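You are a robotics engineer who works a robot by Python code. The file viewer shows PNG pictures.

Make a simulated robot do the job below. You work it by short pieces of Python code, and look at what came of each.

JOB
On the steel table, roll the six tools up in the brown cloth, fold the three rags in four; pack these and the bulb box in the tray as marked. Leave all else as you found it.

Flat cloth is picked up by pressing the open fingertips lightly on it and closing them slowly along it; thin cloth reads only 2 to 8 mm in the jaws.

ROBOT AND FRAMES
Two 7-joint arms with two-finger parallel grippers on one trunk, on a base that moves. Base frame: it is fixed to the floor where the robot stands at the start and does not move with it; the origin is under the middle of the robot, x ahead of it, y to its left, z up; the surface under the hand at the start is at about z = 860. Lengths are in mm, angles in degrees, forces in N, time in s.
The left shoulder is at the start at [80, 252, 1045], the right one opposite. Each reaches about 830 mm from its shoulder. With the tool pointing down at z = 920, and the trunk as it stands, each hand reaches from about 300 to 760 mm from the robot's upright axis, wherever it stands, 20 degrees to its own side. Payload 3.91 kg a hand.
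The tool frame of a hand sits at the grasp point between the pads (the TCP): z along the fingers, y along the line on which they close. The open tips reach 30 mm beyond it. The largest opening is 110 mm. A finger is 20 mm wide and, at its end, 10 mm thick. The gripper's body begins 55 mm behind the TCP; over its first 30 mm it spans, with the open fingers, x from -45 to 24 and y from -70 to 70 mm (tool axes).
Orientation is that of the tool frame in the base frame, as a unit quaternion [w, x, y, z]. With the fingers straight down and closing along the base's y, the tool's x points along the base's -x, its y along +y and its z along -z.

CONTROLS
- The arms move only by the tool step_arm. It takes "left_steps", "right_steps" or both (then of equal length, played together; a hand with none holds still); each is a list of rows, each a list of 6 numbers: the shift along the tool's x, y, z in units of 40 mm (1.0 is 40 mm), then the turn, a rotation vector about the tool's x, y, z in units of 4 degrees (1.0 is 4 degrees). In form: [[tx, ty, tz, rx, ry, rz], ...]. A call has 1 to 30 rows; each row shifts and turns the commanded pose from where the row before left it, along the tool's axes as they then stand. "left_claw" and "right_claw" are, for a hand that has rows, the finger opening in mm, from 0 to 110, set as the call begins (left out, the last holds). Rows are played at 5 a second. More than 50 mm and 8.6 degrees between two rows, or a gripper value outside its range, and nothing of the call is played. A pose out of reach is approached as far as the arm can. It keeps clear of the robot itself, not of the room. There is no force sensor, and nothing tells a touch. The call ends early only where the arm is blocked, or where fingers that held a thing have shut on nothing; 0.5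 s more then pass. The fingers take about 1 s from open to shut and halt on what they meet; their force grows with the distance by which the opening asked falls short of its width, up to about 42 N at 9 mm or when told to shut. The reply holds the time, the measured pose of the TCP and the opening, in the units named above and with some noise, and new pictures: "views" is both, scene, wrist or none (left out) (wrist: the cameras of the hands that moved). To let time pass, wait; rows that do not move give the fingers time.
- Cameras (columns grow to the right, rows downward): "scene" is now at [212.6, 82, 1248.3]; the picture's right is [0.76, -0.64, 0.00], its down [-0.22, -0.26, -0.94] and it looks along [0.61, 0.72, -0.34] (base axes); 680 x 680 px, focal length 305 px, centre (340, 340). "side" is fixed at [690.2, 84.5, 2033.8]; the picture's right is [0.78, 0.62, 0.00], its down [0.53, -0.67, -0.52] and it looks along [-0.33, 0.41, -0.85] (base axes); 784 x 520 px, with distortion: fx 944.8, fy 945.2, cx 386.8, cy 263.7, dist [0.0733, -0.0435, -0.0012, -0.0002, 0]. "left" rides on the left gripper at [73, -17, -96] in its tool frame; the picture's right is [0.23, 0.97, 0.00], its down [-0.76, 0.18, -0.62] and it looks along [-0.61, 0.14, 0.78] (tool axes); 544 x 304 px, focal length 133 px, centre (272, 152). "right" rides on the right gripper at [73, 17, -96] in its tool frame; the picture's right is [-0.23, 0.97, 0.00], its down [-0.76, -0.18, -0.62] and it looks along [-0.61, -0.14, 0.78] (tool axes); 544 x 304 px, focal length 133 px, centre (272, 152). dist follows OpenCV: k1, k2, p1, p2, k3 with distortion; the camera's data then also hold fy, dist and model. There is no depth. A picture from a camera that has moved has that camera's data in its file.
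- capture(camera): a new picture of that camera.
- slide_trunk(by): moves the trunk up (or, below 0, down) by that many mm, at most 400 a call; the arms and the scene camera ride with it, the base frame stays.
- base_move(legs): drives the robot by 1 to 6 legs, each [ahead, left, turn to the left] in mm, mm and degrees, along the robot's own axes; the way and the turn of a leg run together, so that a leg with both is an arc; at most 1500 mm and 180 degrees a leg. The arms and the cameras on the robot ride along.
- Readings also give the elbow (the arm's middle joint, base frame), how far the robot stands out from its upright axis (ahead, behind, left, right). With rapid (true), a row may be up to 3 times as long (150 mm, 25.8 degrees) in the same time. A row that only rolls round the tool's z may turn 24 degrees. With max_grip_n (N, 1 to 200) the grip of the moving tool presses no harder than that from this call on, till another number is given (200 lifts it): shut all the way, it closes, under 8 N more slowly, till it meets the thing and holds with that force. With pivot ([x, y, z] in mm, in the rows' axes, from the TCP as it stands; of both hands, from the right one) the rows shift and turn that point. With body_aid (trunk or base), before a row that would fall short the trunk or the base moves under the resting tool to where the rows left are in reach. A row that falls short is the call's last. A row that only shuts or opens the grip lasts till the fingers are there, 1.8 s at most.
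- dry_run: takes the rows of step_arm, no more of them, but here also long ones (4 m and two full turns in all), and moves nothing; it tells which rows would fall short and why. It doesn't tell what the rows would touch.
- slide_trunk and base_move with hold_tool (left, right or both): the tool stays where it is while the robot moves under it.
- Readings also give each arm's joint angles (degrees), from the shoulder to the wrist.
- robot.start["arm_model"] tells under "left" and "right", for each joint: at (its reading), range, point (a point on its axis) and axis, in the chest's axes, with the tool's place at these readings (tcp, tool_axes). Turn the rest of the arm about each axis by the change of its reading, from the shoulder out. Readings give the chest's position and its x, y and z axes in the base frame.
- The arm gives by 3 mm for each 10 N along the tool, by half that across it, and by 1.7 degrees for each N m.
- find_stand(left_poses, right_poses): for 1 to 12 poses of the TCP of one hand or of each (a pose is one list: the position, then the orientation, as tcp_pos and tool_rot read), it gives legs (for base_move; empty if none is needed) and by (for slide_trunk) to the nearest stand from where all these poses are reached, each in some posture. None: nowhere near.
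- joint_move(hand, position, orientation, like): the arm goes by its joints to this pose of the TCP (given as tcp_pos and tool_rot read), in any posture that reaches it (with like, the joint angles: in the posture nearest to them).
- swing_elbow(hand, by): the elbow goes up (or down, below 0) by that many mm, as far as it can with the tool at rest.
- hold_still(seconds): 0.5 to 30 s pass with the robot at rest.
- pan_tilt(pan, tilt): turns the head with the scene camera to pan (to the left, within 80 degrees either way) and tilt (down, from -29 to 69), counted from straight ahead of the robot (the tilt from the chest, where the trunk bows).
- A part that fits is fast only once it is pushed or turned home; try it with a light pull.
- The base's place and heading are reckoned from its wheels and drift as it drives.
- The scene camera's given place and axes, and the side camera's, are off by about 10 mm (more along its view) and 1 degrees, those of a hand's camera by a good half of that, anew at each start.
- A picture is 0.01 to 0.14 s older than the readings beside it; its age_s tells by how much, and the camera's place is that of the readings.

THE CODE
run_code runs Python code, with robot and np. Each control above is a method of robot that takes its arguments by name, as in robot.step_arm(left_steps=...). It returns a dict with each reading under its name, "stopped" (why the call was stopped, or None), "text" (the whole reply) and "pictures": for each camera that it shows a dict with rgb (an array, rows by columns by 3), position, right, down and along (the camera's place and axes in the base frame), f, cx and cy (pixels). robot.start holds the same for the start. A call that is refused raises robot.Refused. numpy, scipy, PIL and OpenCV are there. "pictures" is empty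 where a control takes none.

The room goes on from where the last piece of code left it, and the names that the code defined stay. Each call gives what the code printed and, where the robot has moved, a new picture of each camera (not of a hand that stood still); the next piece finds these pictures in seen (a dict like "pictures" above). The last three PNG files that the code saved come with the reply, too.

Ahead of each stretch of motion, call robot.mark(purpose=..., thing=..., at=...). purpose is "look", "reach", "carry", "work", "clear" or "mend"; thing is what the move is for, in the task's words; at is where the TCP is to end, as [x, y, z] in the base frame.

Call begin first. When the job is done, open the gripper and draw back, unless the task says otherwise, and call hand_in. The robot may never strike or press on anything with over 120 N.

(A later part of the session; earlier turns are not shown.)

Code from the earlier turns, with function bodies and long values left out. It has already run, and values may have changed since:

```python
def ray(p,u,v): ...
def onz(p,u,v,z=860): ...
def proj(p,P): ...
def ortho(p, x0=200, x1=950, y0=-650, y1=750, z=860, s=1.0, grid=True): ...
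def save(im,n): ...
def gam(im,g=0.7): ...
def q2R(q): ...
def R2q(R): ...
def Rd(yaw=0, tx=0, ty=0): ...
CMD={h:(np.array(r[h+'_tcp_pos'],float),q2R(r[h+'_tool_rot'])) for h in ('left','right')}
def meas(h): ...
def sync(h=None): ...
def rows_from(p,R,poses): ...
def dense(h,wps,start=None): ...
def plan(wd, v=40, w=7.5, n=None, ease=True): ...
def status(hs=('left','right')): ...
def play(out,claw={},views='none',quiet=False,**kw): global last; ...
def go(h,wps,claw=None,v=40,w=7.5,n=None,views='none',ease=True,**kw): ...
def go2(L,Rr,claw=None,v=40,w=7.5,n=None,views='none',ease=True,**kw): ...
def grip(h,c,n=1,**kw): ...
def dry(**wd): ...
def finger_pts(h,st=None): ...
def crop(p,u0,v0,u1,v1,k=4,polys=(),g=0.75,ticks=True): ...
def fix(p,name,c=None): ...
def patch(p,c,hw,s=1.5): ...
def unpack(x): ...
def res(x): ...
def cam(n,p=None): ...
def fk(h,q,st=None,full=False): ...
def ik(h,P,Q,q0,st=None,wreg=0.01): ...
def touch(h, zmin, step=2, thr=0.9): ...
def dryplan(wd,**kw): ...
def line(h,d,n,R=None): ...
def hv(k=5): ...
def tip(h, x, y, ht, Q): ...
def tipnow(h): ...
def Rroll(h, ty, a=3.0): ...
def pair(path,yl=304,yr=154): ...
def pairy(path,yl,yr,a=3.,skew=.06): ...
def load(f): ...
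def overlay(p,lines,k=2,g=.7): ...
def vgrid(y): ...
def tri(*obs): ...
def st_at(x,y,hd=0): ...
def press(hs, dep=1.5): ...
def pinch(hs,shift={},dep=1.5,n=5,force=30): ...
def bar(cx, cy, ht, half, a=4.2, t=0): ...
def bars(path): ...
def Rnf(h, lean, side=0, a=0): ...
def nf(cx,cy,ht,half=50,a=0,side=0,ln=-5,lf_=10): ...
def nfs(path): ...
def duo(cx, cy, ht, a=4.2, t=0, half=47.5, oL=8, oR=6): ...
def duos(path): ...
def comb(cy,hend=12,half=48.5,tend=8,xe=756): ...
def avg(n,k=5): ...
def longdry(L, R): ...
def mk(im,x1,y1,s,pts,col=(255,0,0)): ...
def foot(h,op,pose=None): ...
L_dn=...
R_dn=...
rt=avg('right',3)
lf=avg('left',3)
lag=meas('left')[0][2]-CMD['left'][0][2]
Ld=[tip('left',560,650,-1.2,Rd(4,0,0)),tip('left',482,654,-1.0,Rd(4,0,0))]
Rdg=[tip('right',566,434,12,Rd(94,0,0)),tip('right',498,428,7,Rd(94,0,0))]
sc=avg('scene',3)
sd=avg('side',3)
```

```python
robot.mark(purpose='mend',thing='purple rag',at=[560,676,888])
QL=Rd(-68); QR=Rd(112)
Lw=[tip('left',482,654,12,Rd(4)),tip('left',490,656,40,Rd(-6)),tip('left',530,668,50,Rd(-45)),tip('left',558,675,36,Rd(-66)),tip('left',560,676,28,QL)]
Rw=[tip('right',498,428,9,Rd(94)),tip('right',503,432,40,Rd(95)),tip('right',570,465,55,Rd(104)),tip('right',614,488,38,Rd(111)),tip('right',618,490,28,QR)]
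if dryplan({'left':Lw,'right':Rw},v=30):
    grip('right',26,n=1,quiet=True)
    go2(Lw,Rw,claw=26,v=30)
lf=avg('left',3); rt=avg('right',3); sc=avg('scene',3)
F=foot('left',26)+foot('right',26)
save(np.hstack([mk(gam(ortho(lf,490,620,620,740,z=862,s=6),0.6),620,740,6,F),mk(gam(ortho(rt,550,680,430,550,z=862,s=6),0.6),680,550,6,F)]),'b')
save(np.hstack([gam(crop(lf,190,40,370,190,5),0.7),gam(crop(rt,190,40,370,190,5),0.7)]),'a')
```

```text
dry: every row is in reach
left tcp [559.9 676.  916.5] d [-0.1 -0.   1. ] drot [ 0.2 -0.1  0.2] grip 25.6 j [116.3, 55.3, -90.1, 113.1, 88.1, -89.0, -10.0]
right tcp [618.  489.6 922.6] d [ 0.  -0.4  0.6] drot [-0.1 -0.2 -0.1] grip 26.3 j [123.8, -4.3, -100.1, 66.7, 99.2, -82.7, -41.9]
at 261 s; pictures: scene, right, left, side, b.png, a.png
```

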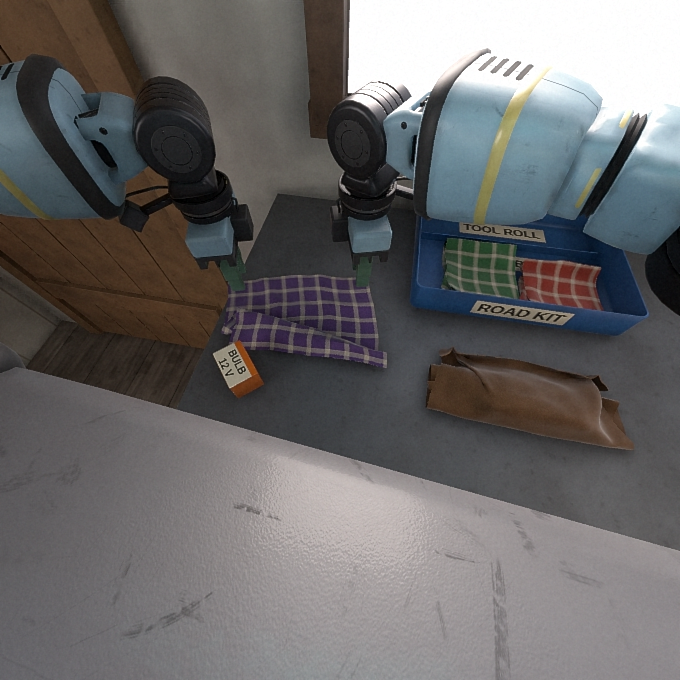

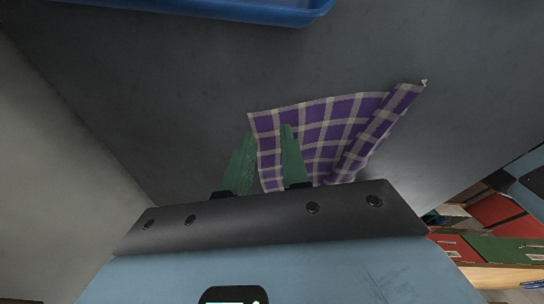

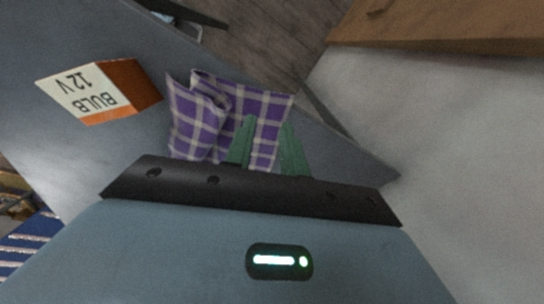

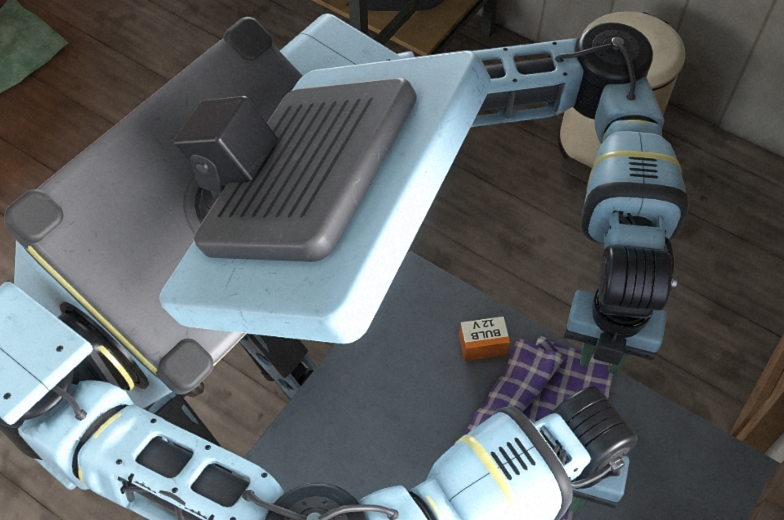

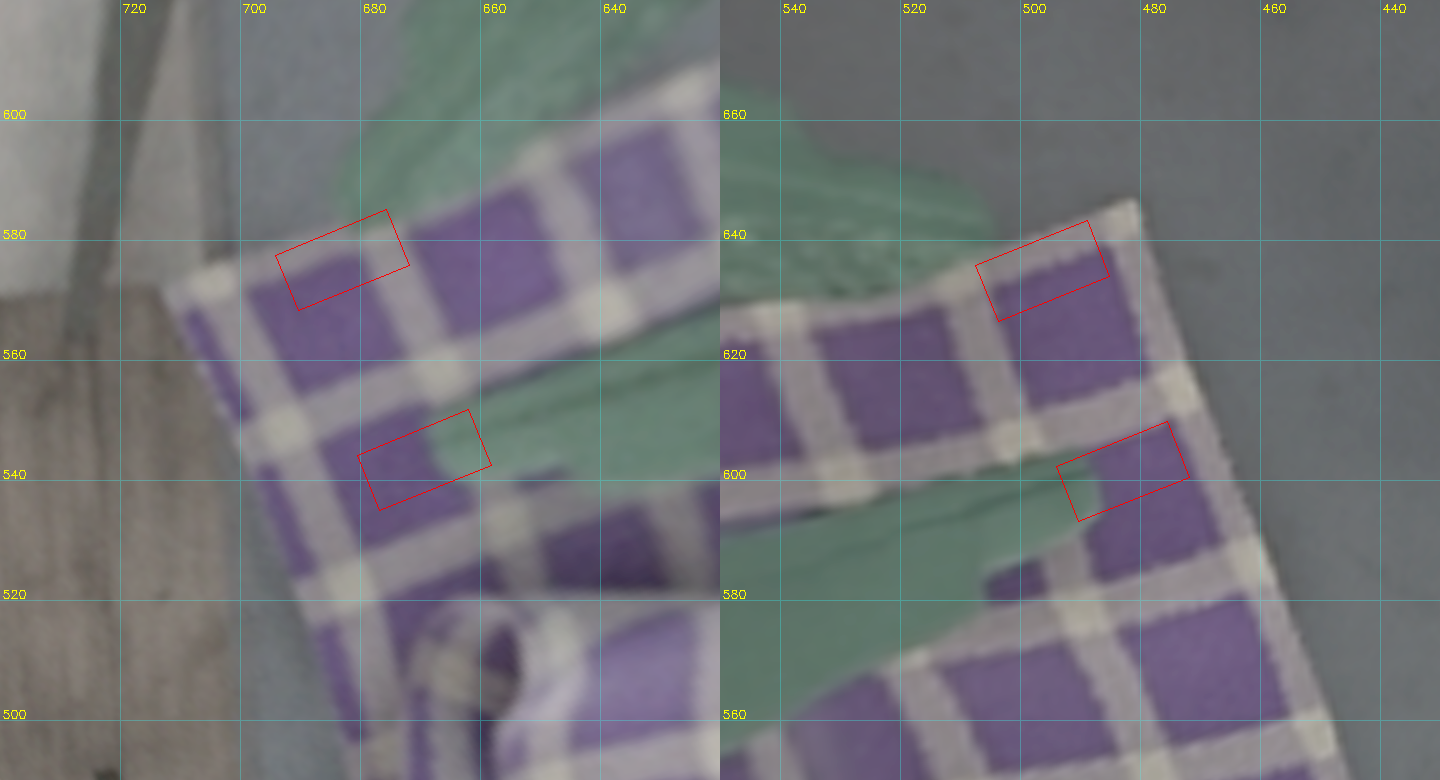

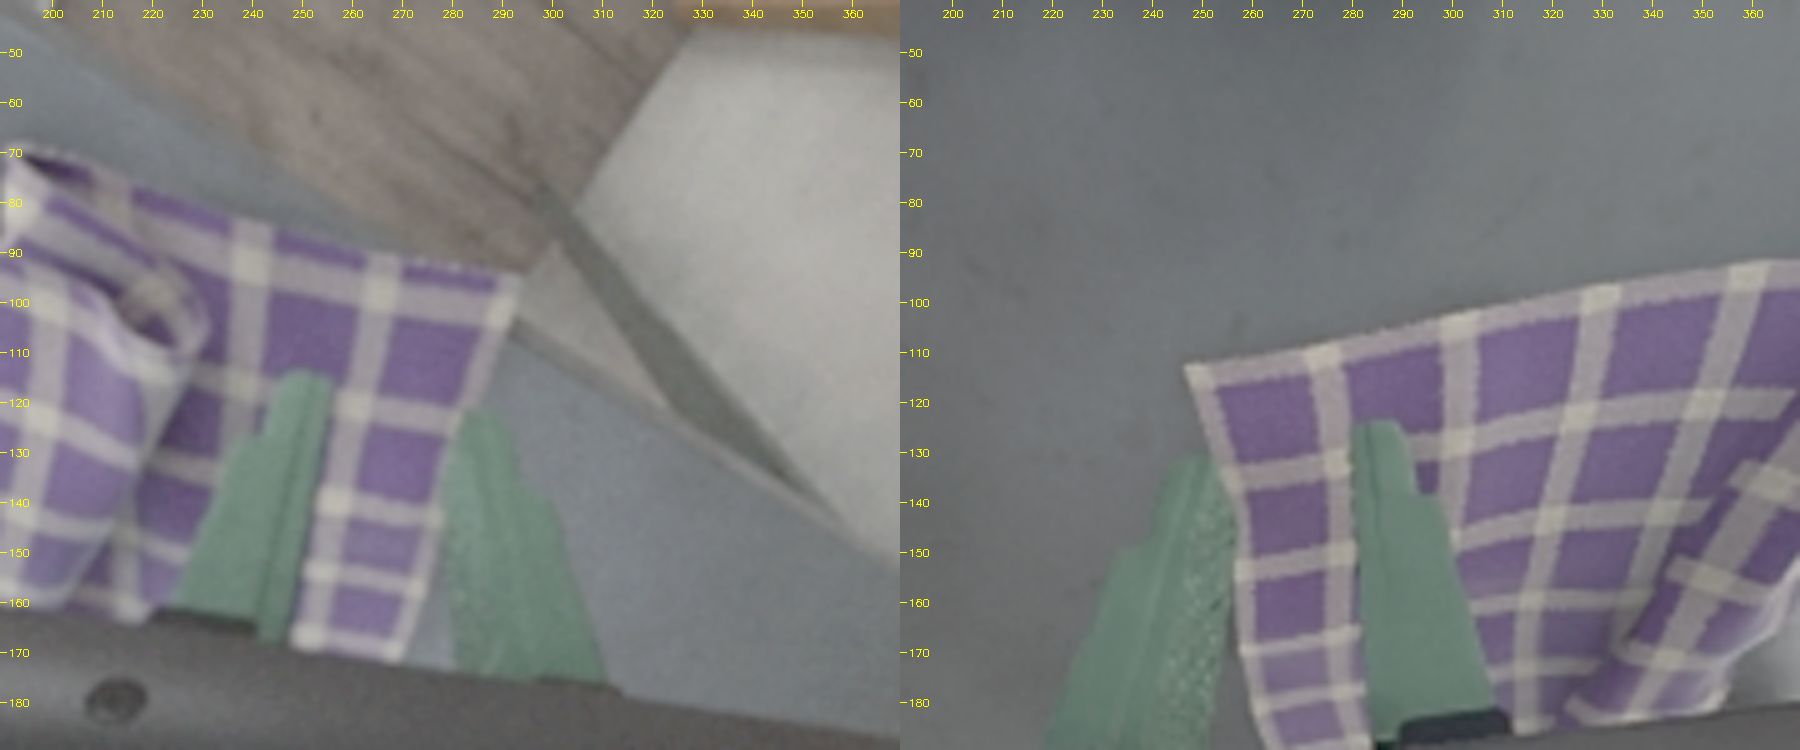

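```python
go2([tip('left',558,676,3,QL)],[tip('right',616,489,4.5,QR)],v=20,quiet=True) if False else go2([tip('left',558,676,3,QL)],[tip('right',616,489,4.5,QR)],v=20)
touch(['left','right'],zmin=880,step=2,thr=1.2)
pinch(['left','right'],dep=2.4)
hv()
```

```text
left tcp [557.7 676.3 891.7] d [-0.3  0.3  1.2] drot [ 0.2 -0.3  0.2] grip 25.6 j [115.1, 55.3, -92.8, 113.3, 85.9, -85.8, -9.7]
right tcp [615.7 488.8 899. ] d [-0.3 -0.2  0.5] drot [-0.1 -0.2 -0.2] grip 26.3 j [122.5, -4.3, -102.4, 67.4, 98.7, -80.0, -41.3]
  z [('right', np.float64(896.5), np.float64(896.6))]
  z [('left', np.float64(888.5), np.float64(889.2)), ('right', np.float64(894.5), np.float64(896.1))]
  z [('left', np.float64(886.5), np.float64(887.5))]
  z [('left', np.float64(884.5), np.float64(887.1))]
left tcp [557.3 675.8 887.2] d [-0.7 -0.2  2.5] drot [ 0.2 -0.1  0.3] grip 1.8 j [114.3, 55.3, -92.8, 113.2, 85.4, -85.4, -9.5]
right tcp [615.6 488.9 896. ] d [-0.4 -0.1  2.3] drot [-0.  -0.   0.2] grip 2.3 j [122.0, -4.3, -102.3, 67.2, 98.4, -79.9, -41.8]
at 268 s; pictures: scene, right, left, side, c1.png
```

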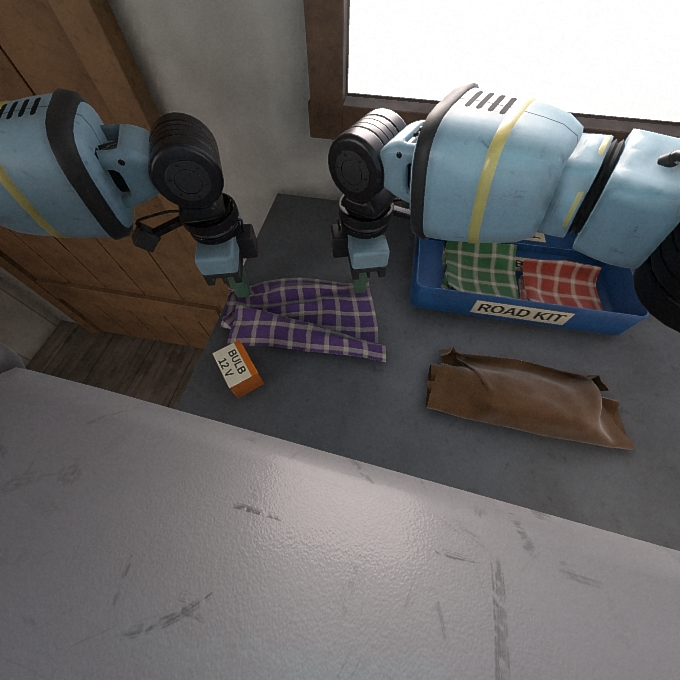

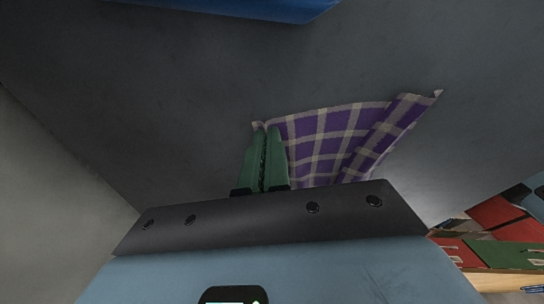

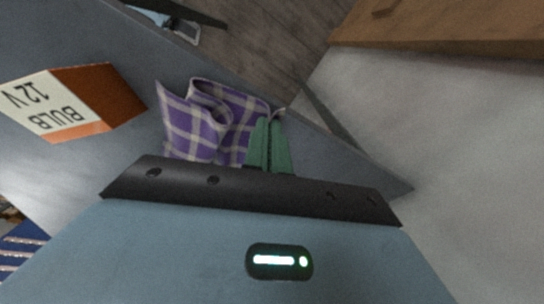

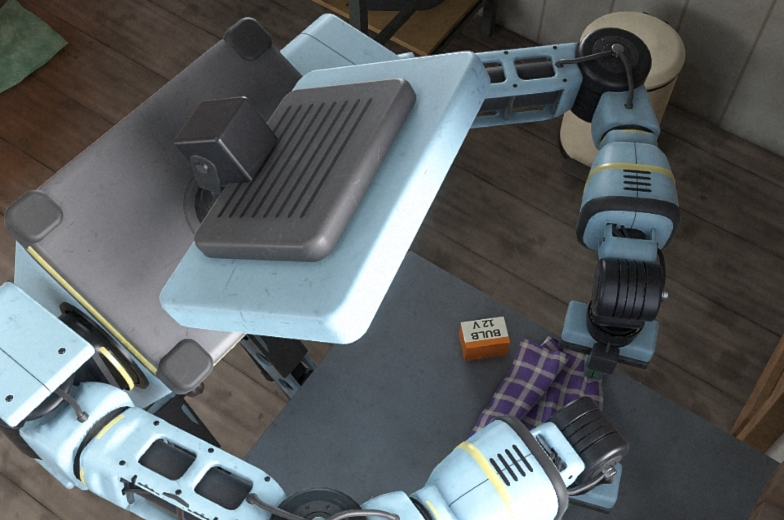

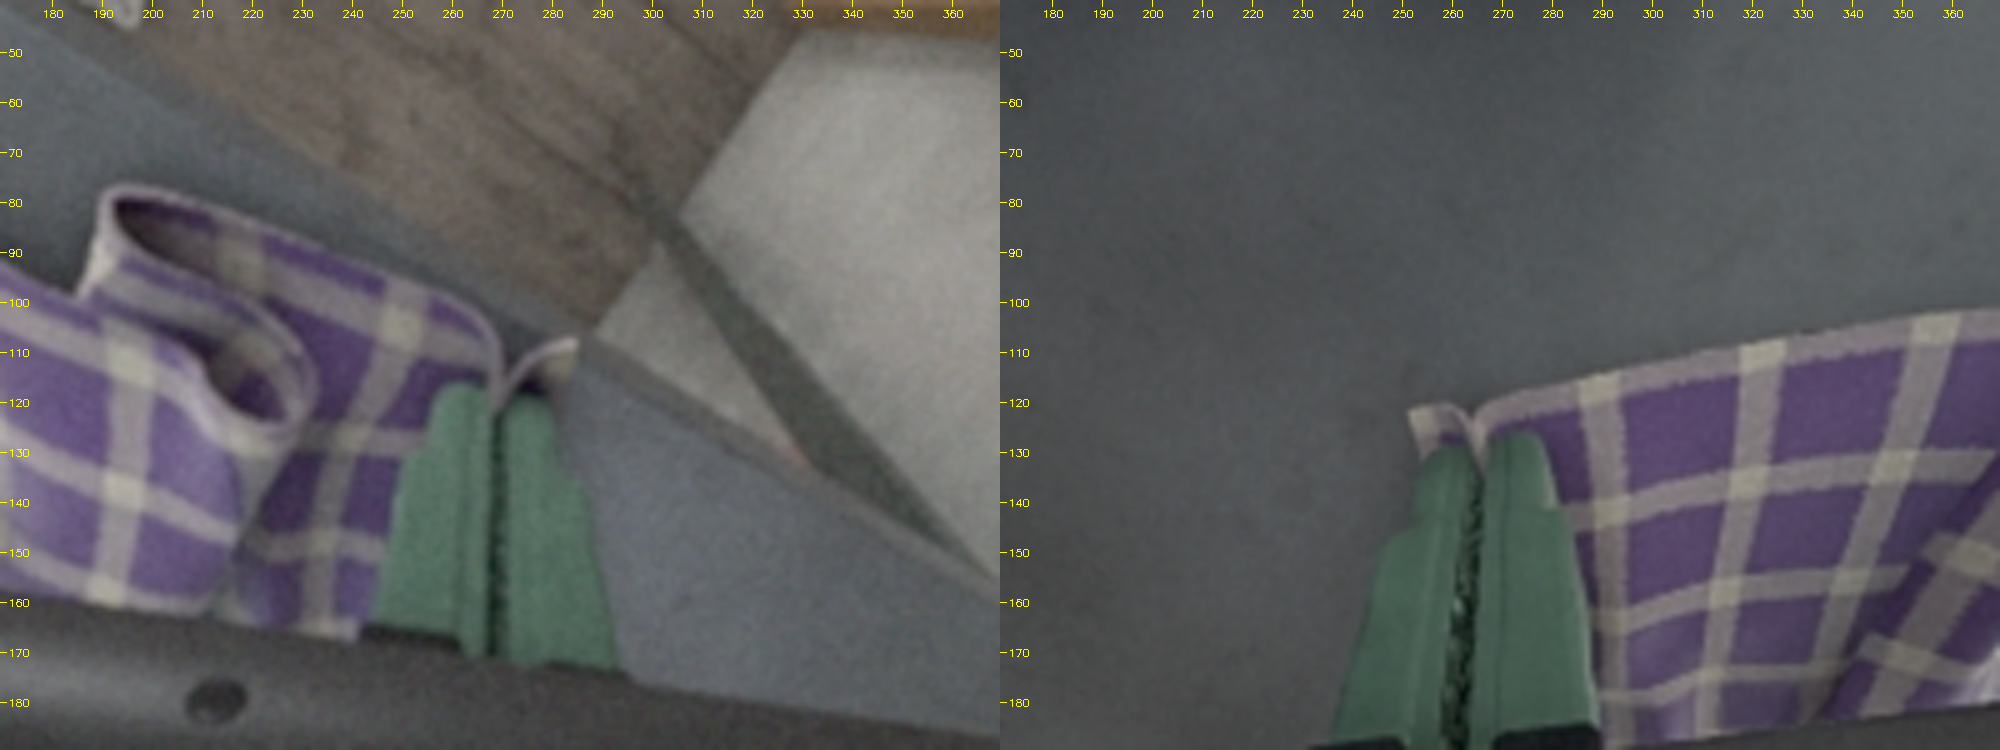

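```python
robot.mark(purpose='work',thing='purple rag',at=[706,654,1117])
L_up=[tip('left',559,676,14,Rd(-68)),tip('left',600,668,75,Rd(-73,0,-6)),tip('left',665,659,160,Rd(-81,0,-18)),tip('left',721,654,234,Rd(-86,0,-30))]
R_up=[tip('right',617,488,15,Rd(112)),tip('right',645,472,75,Rd(107,0,-6)),tip('right',692,456,160,Rd(99,0,-18)),tip('right',735,448,234,Rd(94,0,-30))]
if dryplan({'left':L_up,'right':R_up},v=32): go2(L_up,R_up,v=32)
sc=avg('scene',3); rt=avg('right',3); lf=avg('left',3)
save(gam(crop(sc,180,0,480,300,3),0.7),'a')
save(np.hstack([gam(crop(lf,200,60,340,190,6),0.6),gam(crop(rt,200,60,340,190,6),0.6)]),'b')
```

```text
dry: every row is in reach
left tcp [ 706.1  653.2 1119.9] d [ 0.1 -0.8  2.4] drot [-0.2 -0.  -0.3] grip 1.8 j [133.3, 43.1, -83.0, 93.2, 79.2, -87.1, -36.5]
right tcp [ 719.2  448.2 1125.1] d [-0.8  0.2  1.1] drot [ 0.1 -0.1  0.3] grip 2.3 j [143.1, 0.2, -98.2, 63.9, 89.0, -80.1, -29.9]
at 273 s; pictures: scene, right, left, side, a.png, b.png
```

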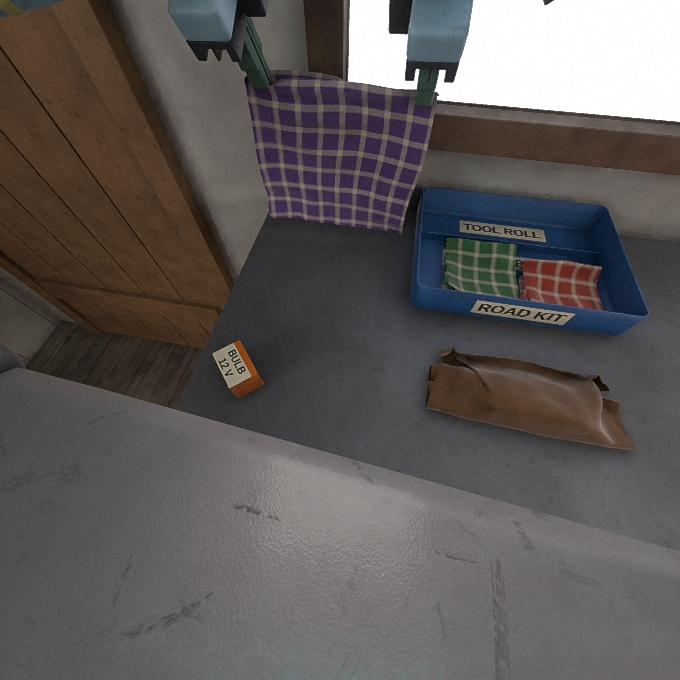

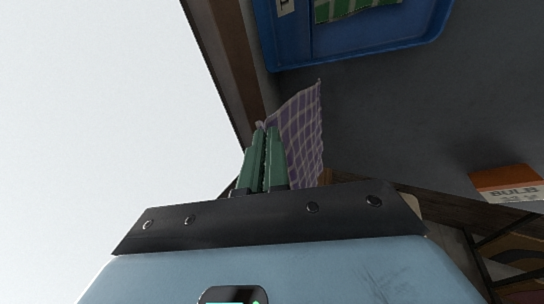

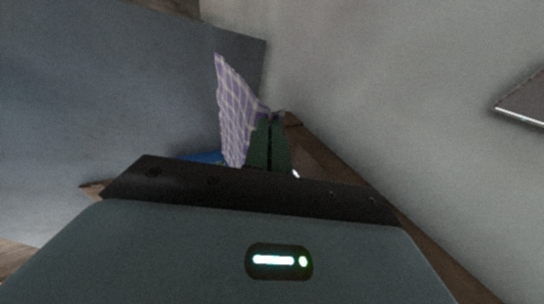

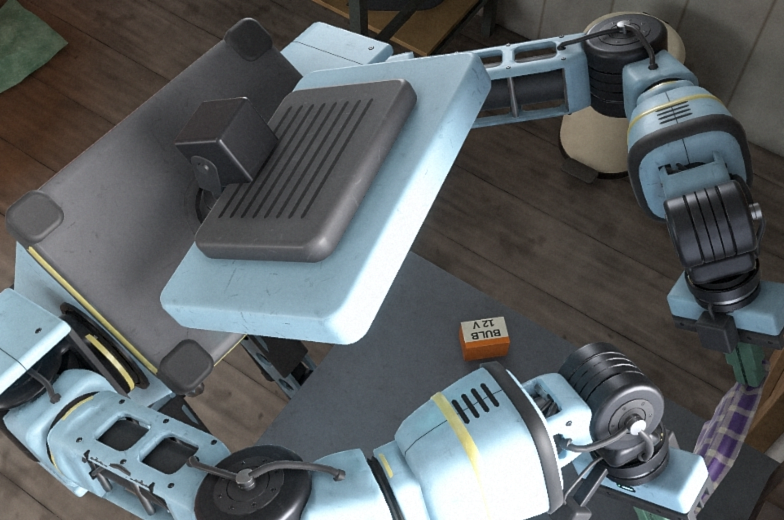

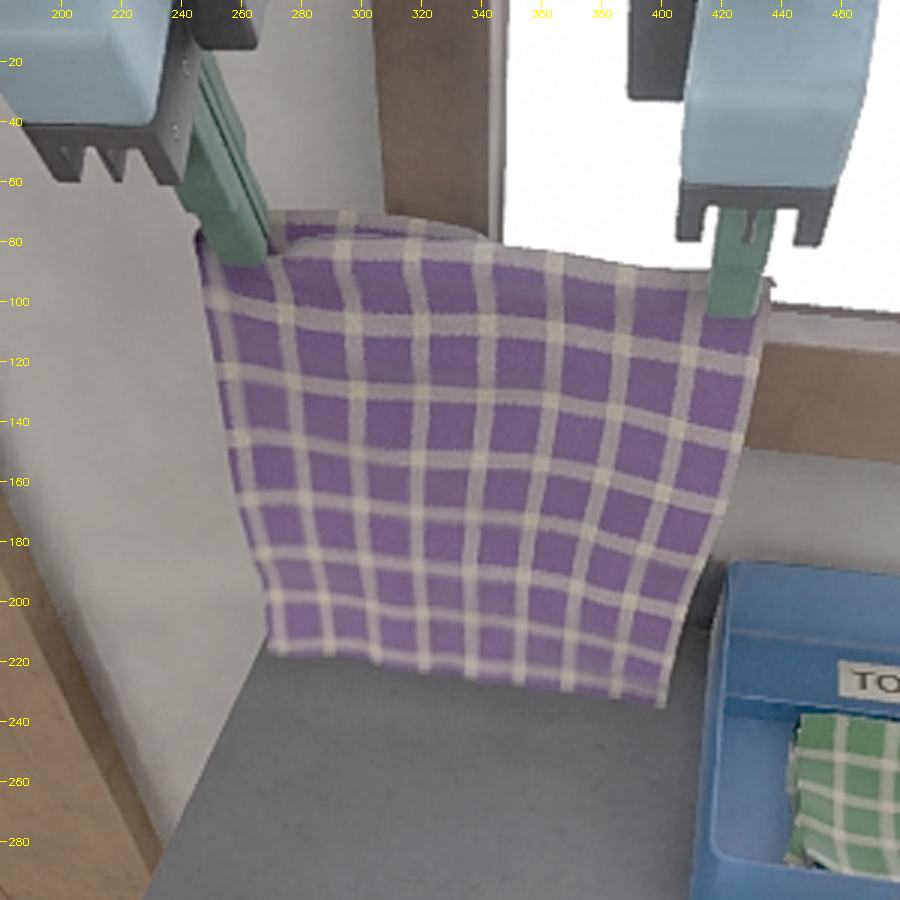

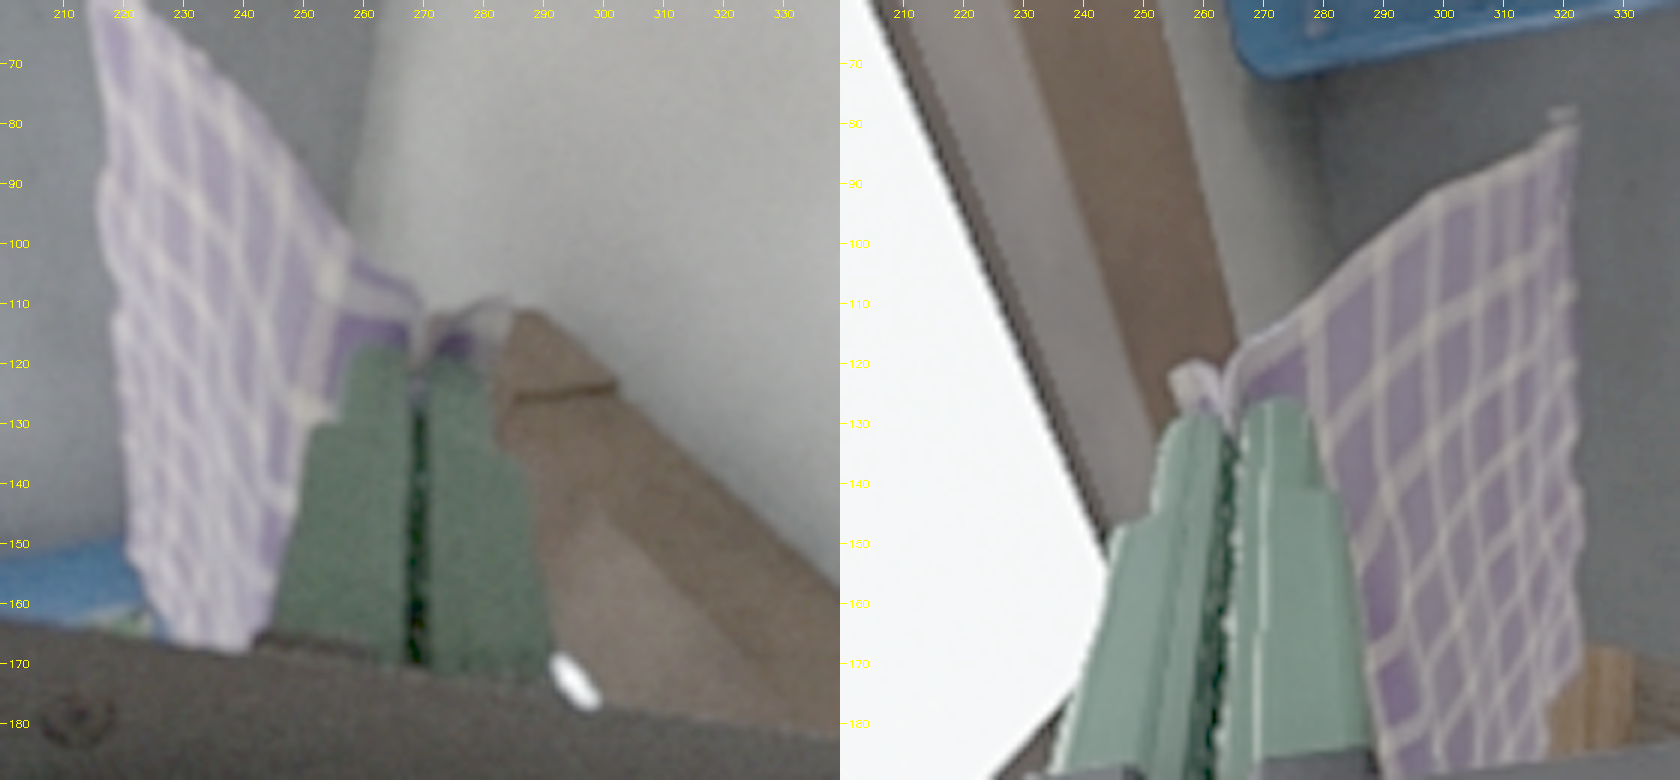

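```python
robot.mark(purpose='work',thing='purple rag',at=[487,640,895])
path=[(712,550,220,103,4,-29),(670,547,180,103,4,-26),(600,542,108,103,4,-22),(535,538,42,103,4,-18),(508,536,14,103,4,-16),(496,535,7,103,4,-15)]
L,R_=bars(path)
if dryplan({'left':L,'right':R_},v=28): go2(L,R_,v=28)
sc=avg('scene',3); sd=avg('side',3)
save(np.hstack([gam(ortho(sc,420,740,390,710,z=862,s=2.8),0.7),gam(ortho(sd,420,740,390,710,z=862,s=2.8),0.7)]),'a')
```

```text
dry: every row is in reach
left tcp [481.2 636.2 895.7] d [ 0.1 -1.   2.2] drot [-0.1 -0.5 -0.1] grip 1.8 j [113.8, 58.5, -94.7, 139.5, 66.6, -85.0, -3.6]
right tcp [496.2 432.  901.8] d [0.8 0.3 1.8] drot [ 0.3 -0.3  0.1] grip 2.3 j [131.9, 8.2, -108.7, 114.6, 80.0, -72.3, 14.3]
at 276 s; pictures: scene, right, left, side, a.png
```

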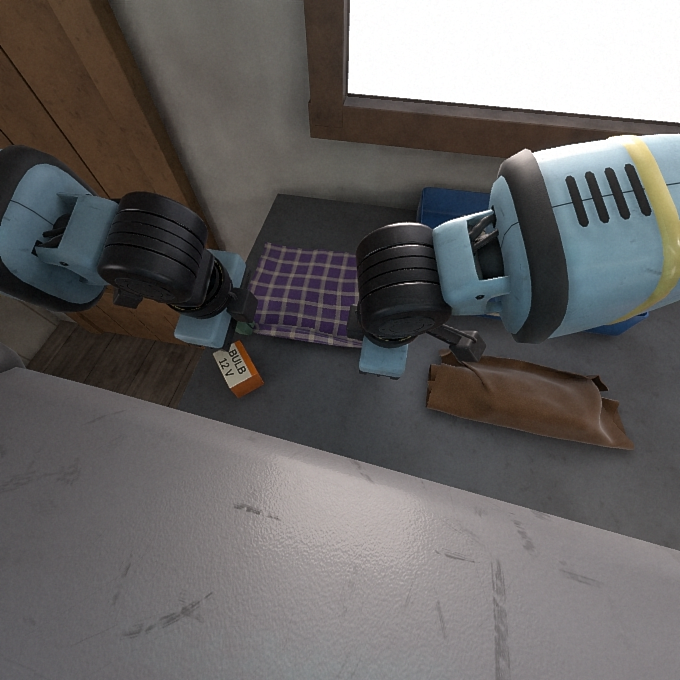

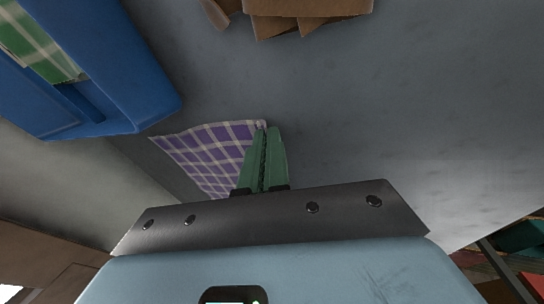

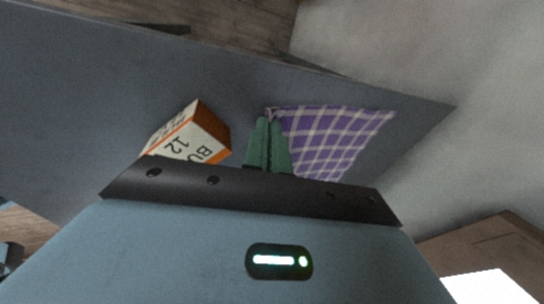

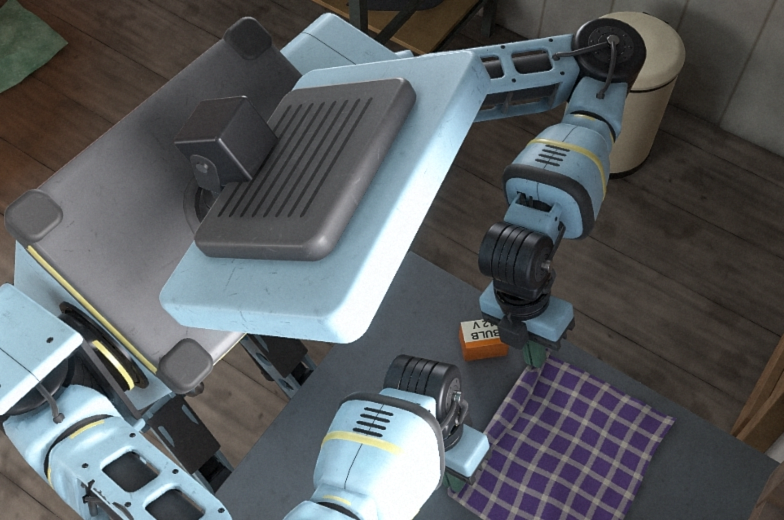

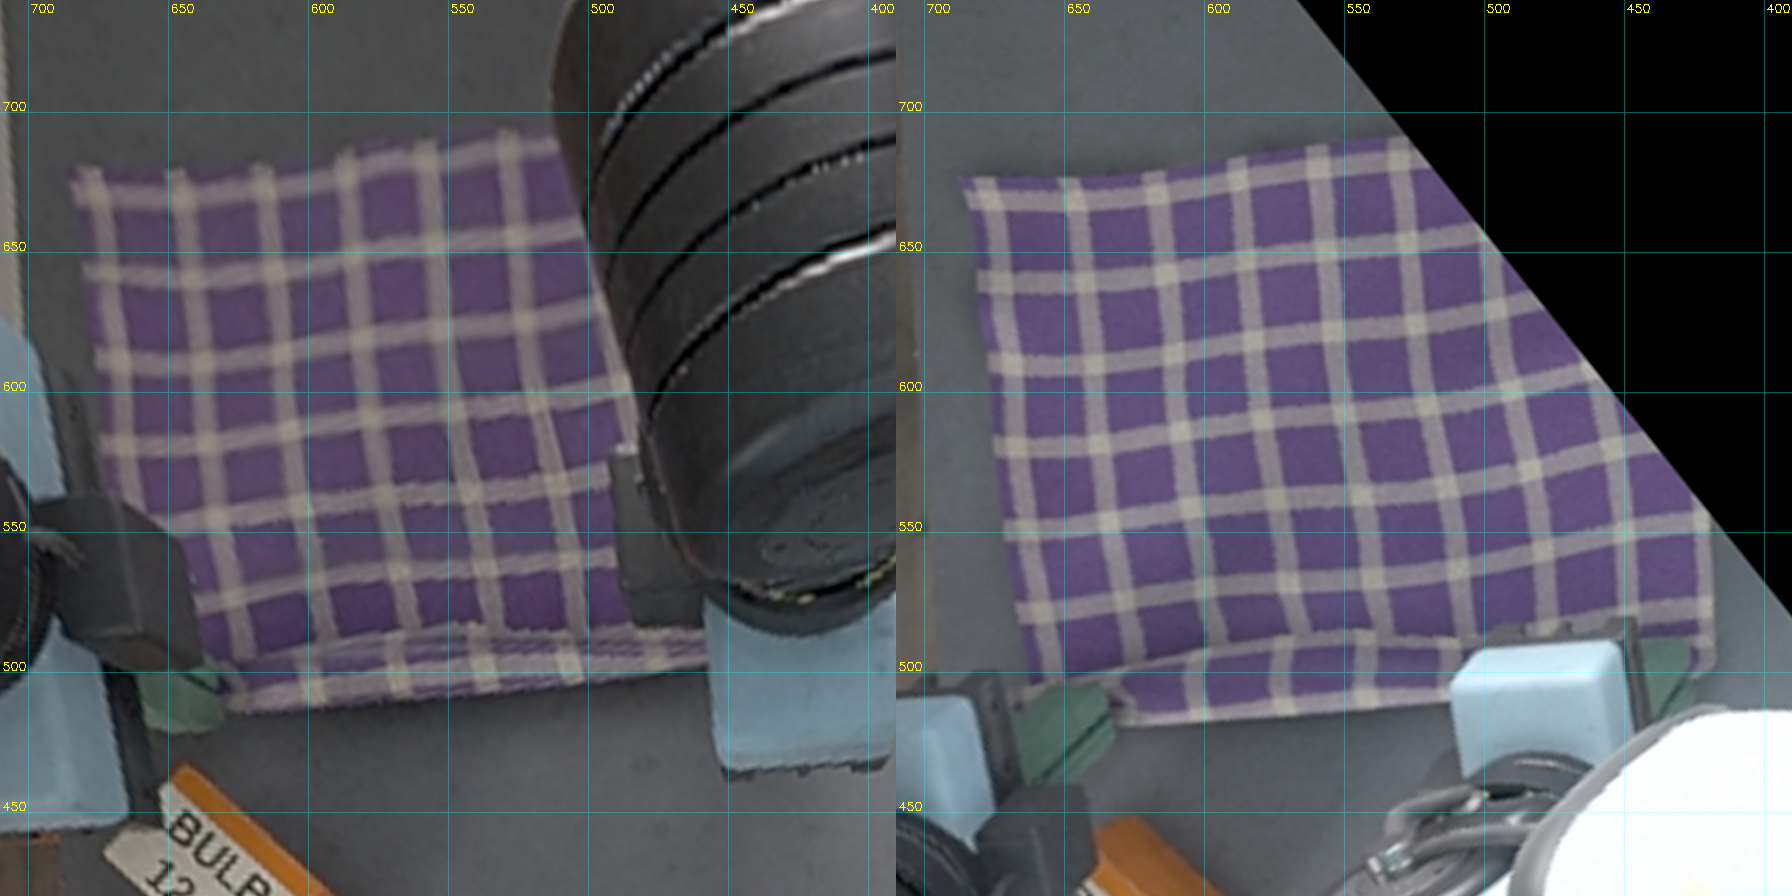

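```python
robot.mark(purpose='reach',thing='purple rag',at=[555,659,887])
L,R_=bars([(496,535,9,103,4,-14),(494,535,22,103,4,-10),(503,537,42,105,4,-6)])
go2(L,R_,claw=14,n=4)
QL=Rd(-85); QR=Rd(101)
go2([tip('left',535,654,44,Rd(-85,0,-2)),tip('left',555,659,24,QL)],[tip('right',562,435,44,Rd(98,0,-2)),tip('right',588,437,24,QR)],claw=30,v=28)
lf=avg('left',3); rt=avg('right',3); sd=avg('side',3)
F=foot('left',30)+foot('right',30)
save(np.hstack([mk(gam(ortho(lf,440,700,600,710,z=862,s=4),0.6),700,710,4,F),mk(gam(ortho(rt,460,720,390,500,z=862,s=4),0.6),720,500,4,F),gam(ortho(sd,440,700,400,700,z=862,s=4),0.7)]),'b')
```

```text
left tcp [492.5 641.5 931. ] d [-0.  -0.   1.7] drot [-0.1  0.1 -0.1] grip 13.8 j [120.1, 57.6, -91.8, 131.8, 84.7, -87.9, -11.7]
right tcp [506.6 431.7 936.2] d [-0.6 -0.3  0.4] drot [-0.1 -0.   0.1] grip 14.4 j [132.4, 10.1, -103.0, 107.5, 94.3, -76.3, 2.0]
left tcp [554.6 659.6 912.6] d [-0.4  0.6  1.1] drot [-0.   0.2 -0.1] grip 29.8 j [117.1, 53.4, -91.9, 114.1, 88.4, -87.8, -24.3]
right tcp [587.8 436.2 918.8] d [-0.2 -0.8  0.8] drot [0.1 0.1 0.1] grip 30.4 j [126.2, 6.8, -102.6, 84.9, 99.3, -79.2, -24.8]
at 278 s; pictures: scene, right, left, side
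```

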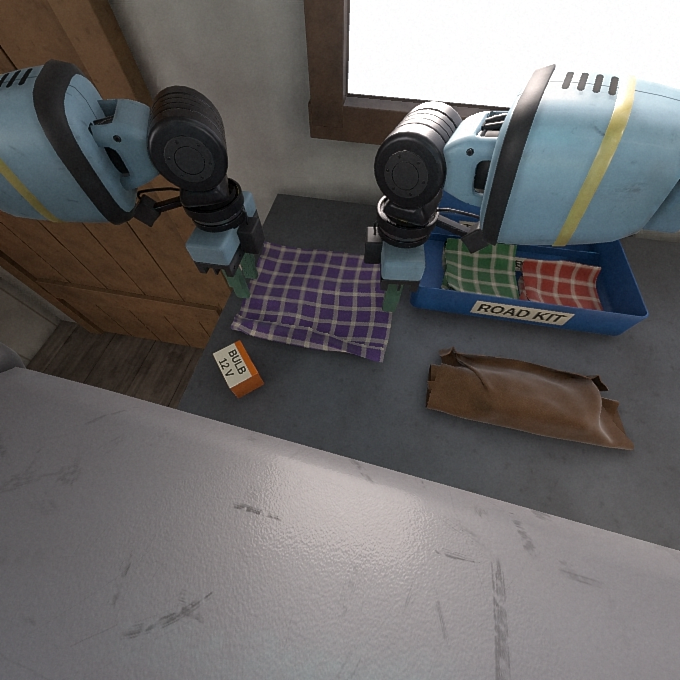

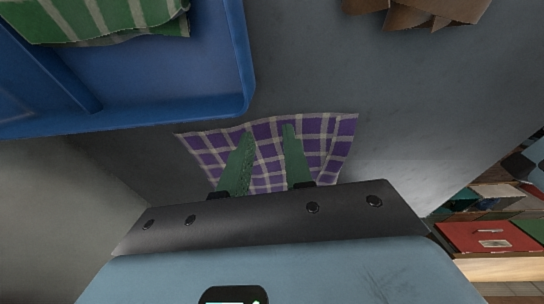

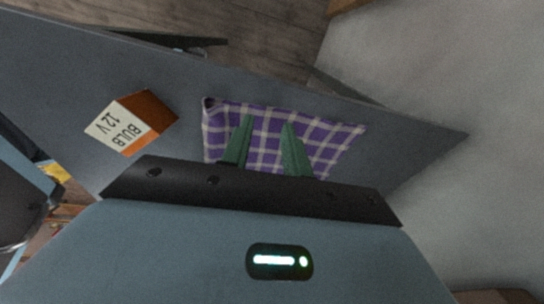

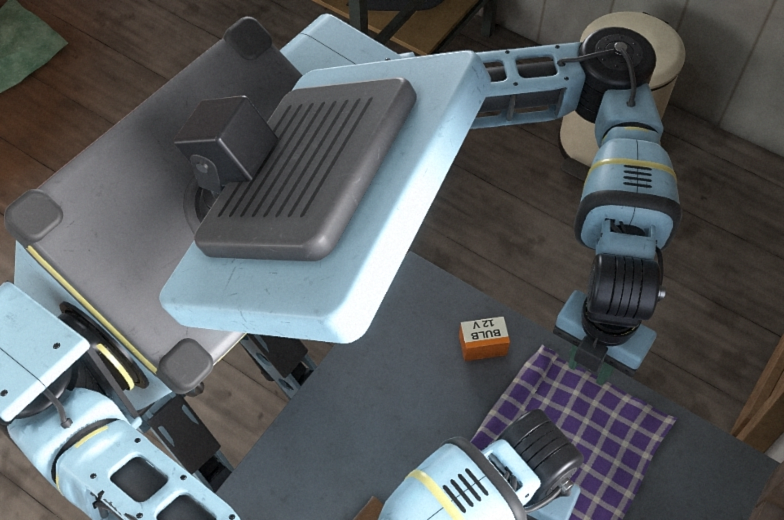

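```python
save(np.hstack([mk(gam(ortho(lf,450,700,590,710,z=862,s=4),0.6),700,710,4,F),mk(gam(ortho(rt,470,720,390,510,z=862,s=4),0.6),720,510,4,F)]),'b')
save(gam(ortho(sd,440,700,400,700,z=862,s=3),0.7),'a')
```

```text
at 278 s; pictures: b.png, a.png
```

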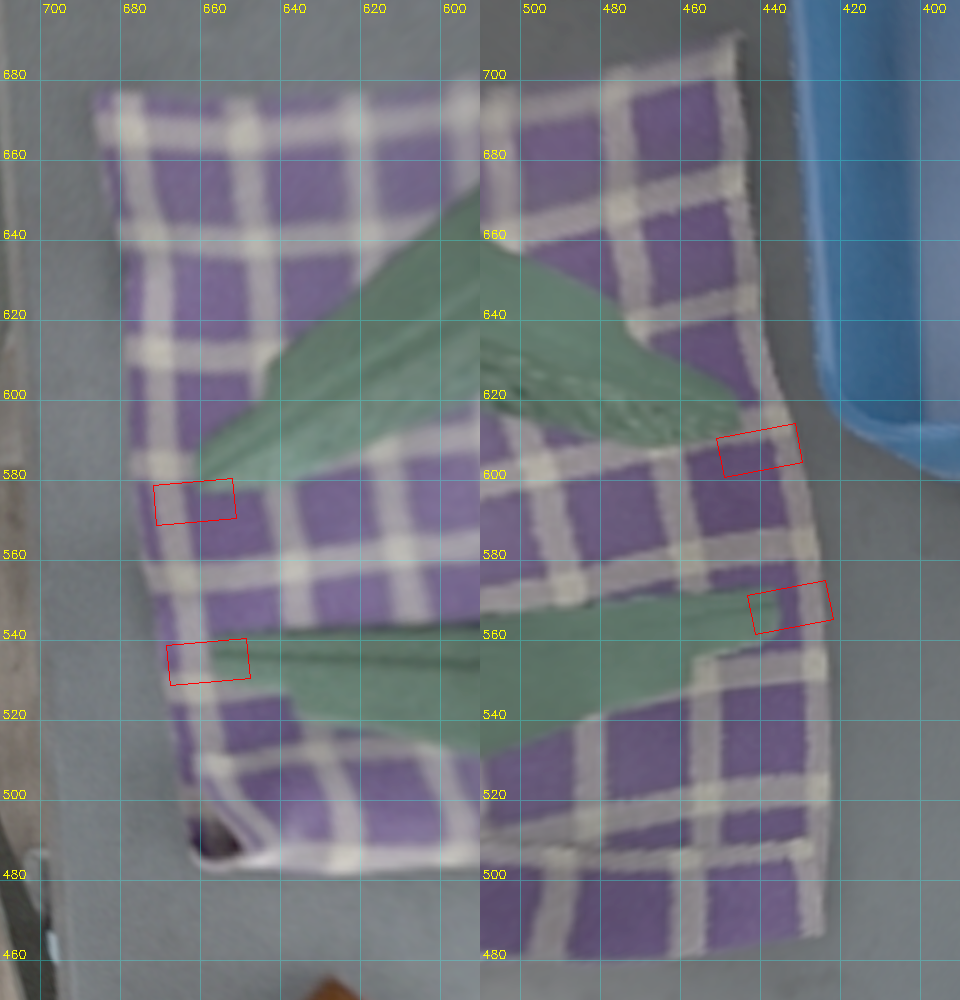

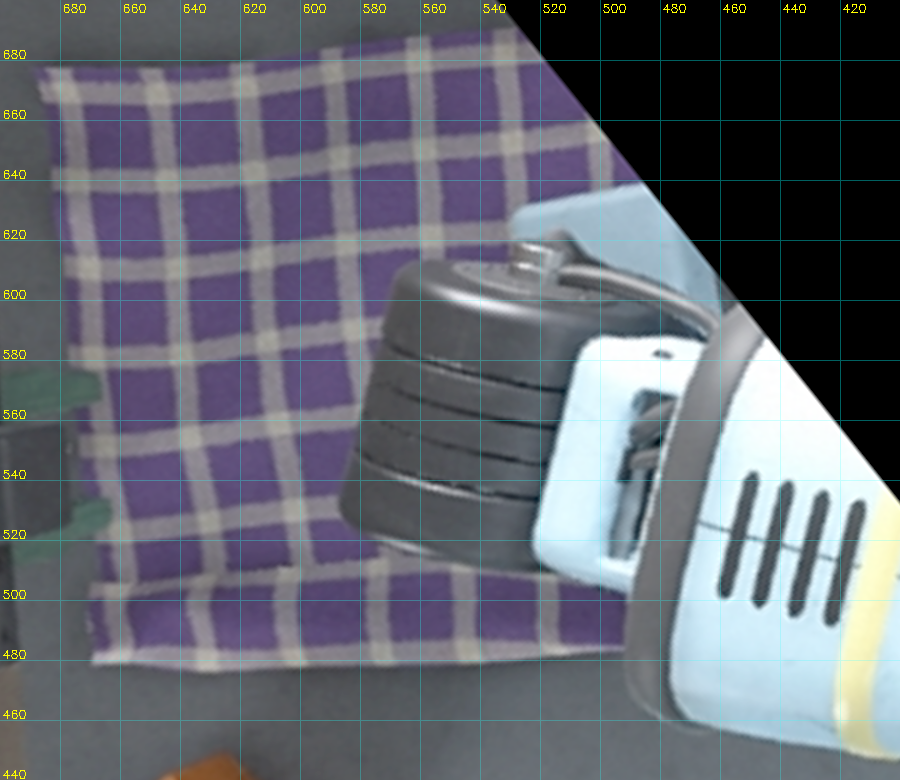

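```python
go2([tip('left',558.5,657,2,QL)],[tip('right',587,440,4,QR)],v=20)
touch(['left','right'],zmin=880,step=2,thr=1.4)
robot.mark(purpose='work',thing='purple rag',at=[490,657,1025])
pinch(['left','right'],dep=2.3)
hv()
```

```text
left tcp [557.8 657.1 889.9] d [-0.7  0.1  0.4] drot [ 0.1  0.1 -0.1] grip 29.8 j [114.6, 52.5, -92.8, 113.0, 85.9, -85.7, -24.3]
right tcp [587.  439.6 898.7] d [ 0.  -0.4  0.7] drot [-0.   0.   0.1] grip 30.4 j [124.3, 6.1, -103.5, 84.4, 97.5, -77.9, -24.3]
  z [('left', np.float64(887.5), np.float64(888.5)), ('right', np.float64(896.0), np.float64(896.6))]
  z [('left', np.float64(885.5), np.float64(887.2)), ('right', np.float64(894.0), np.float64(896.1))]
left tcp [557.7 657.4 887.1] d [-0.8  0.4  2.2] drot [ 0.2 -0.2 -0.1] grip 2.3 j [115.0, 52.5, -93.9, 113.0, 85.5, -85.0, -24.2]
right tcp [587.  439.5 896.1] d [ 0.  -0.5  2.3] drot [ 0.2 -0.3  0.1] grip 2.3 j [124.6, 5.9, -104.5, 84.5, 97.7, -76.7, -24.2]
at 284 s; pictures: scene, right, left, side, c1.png
```

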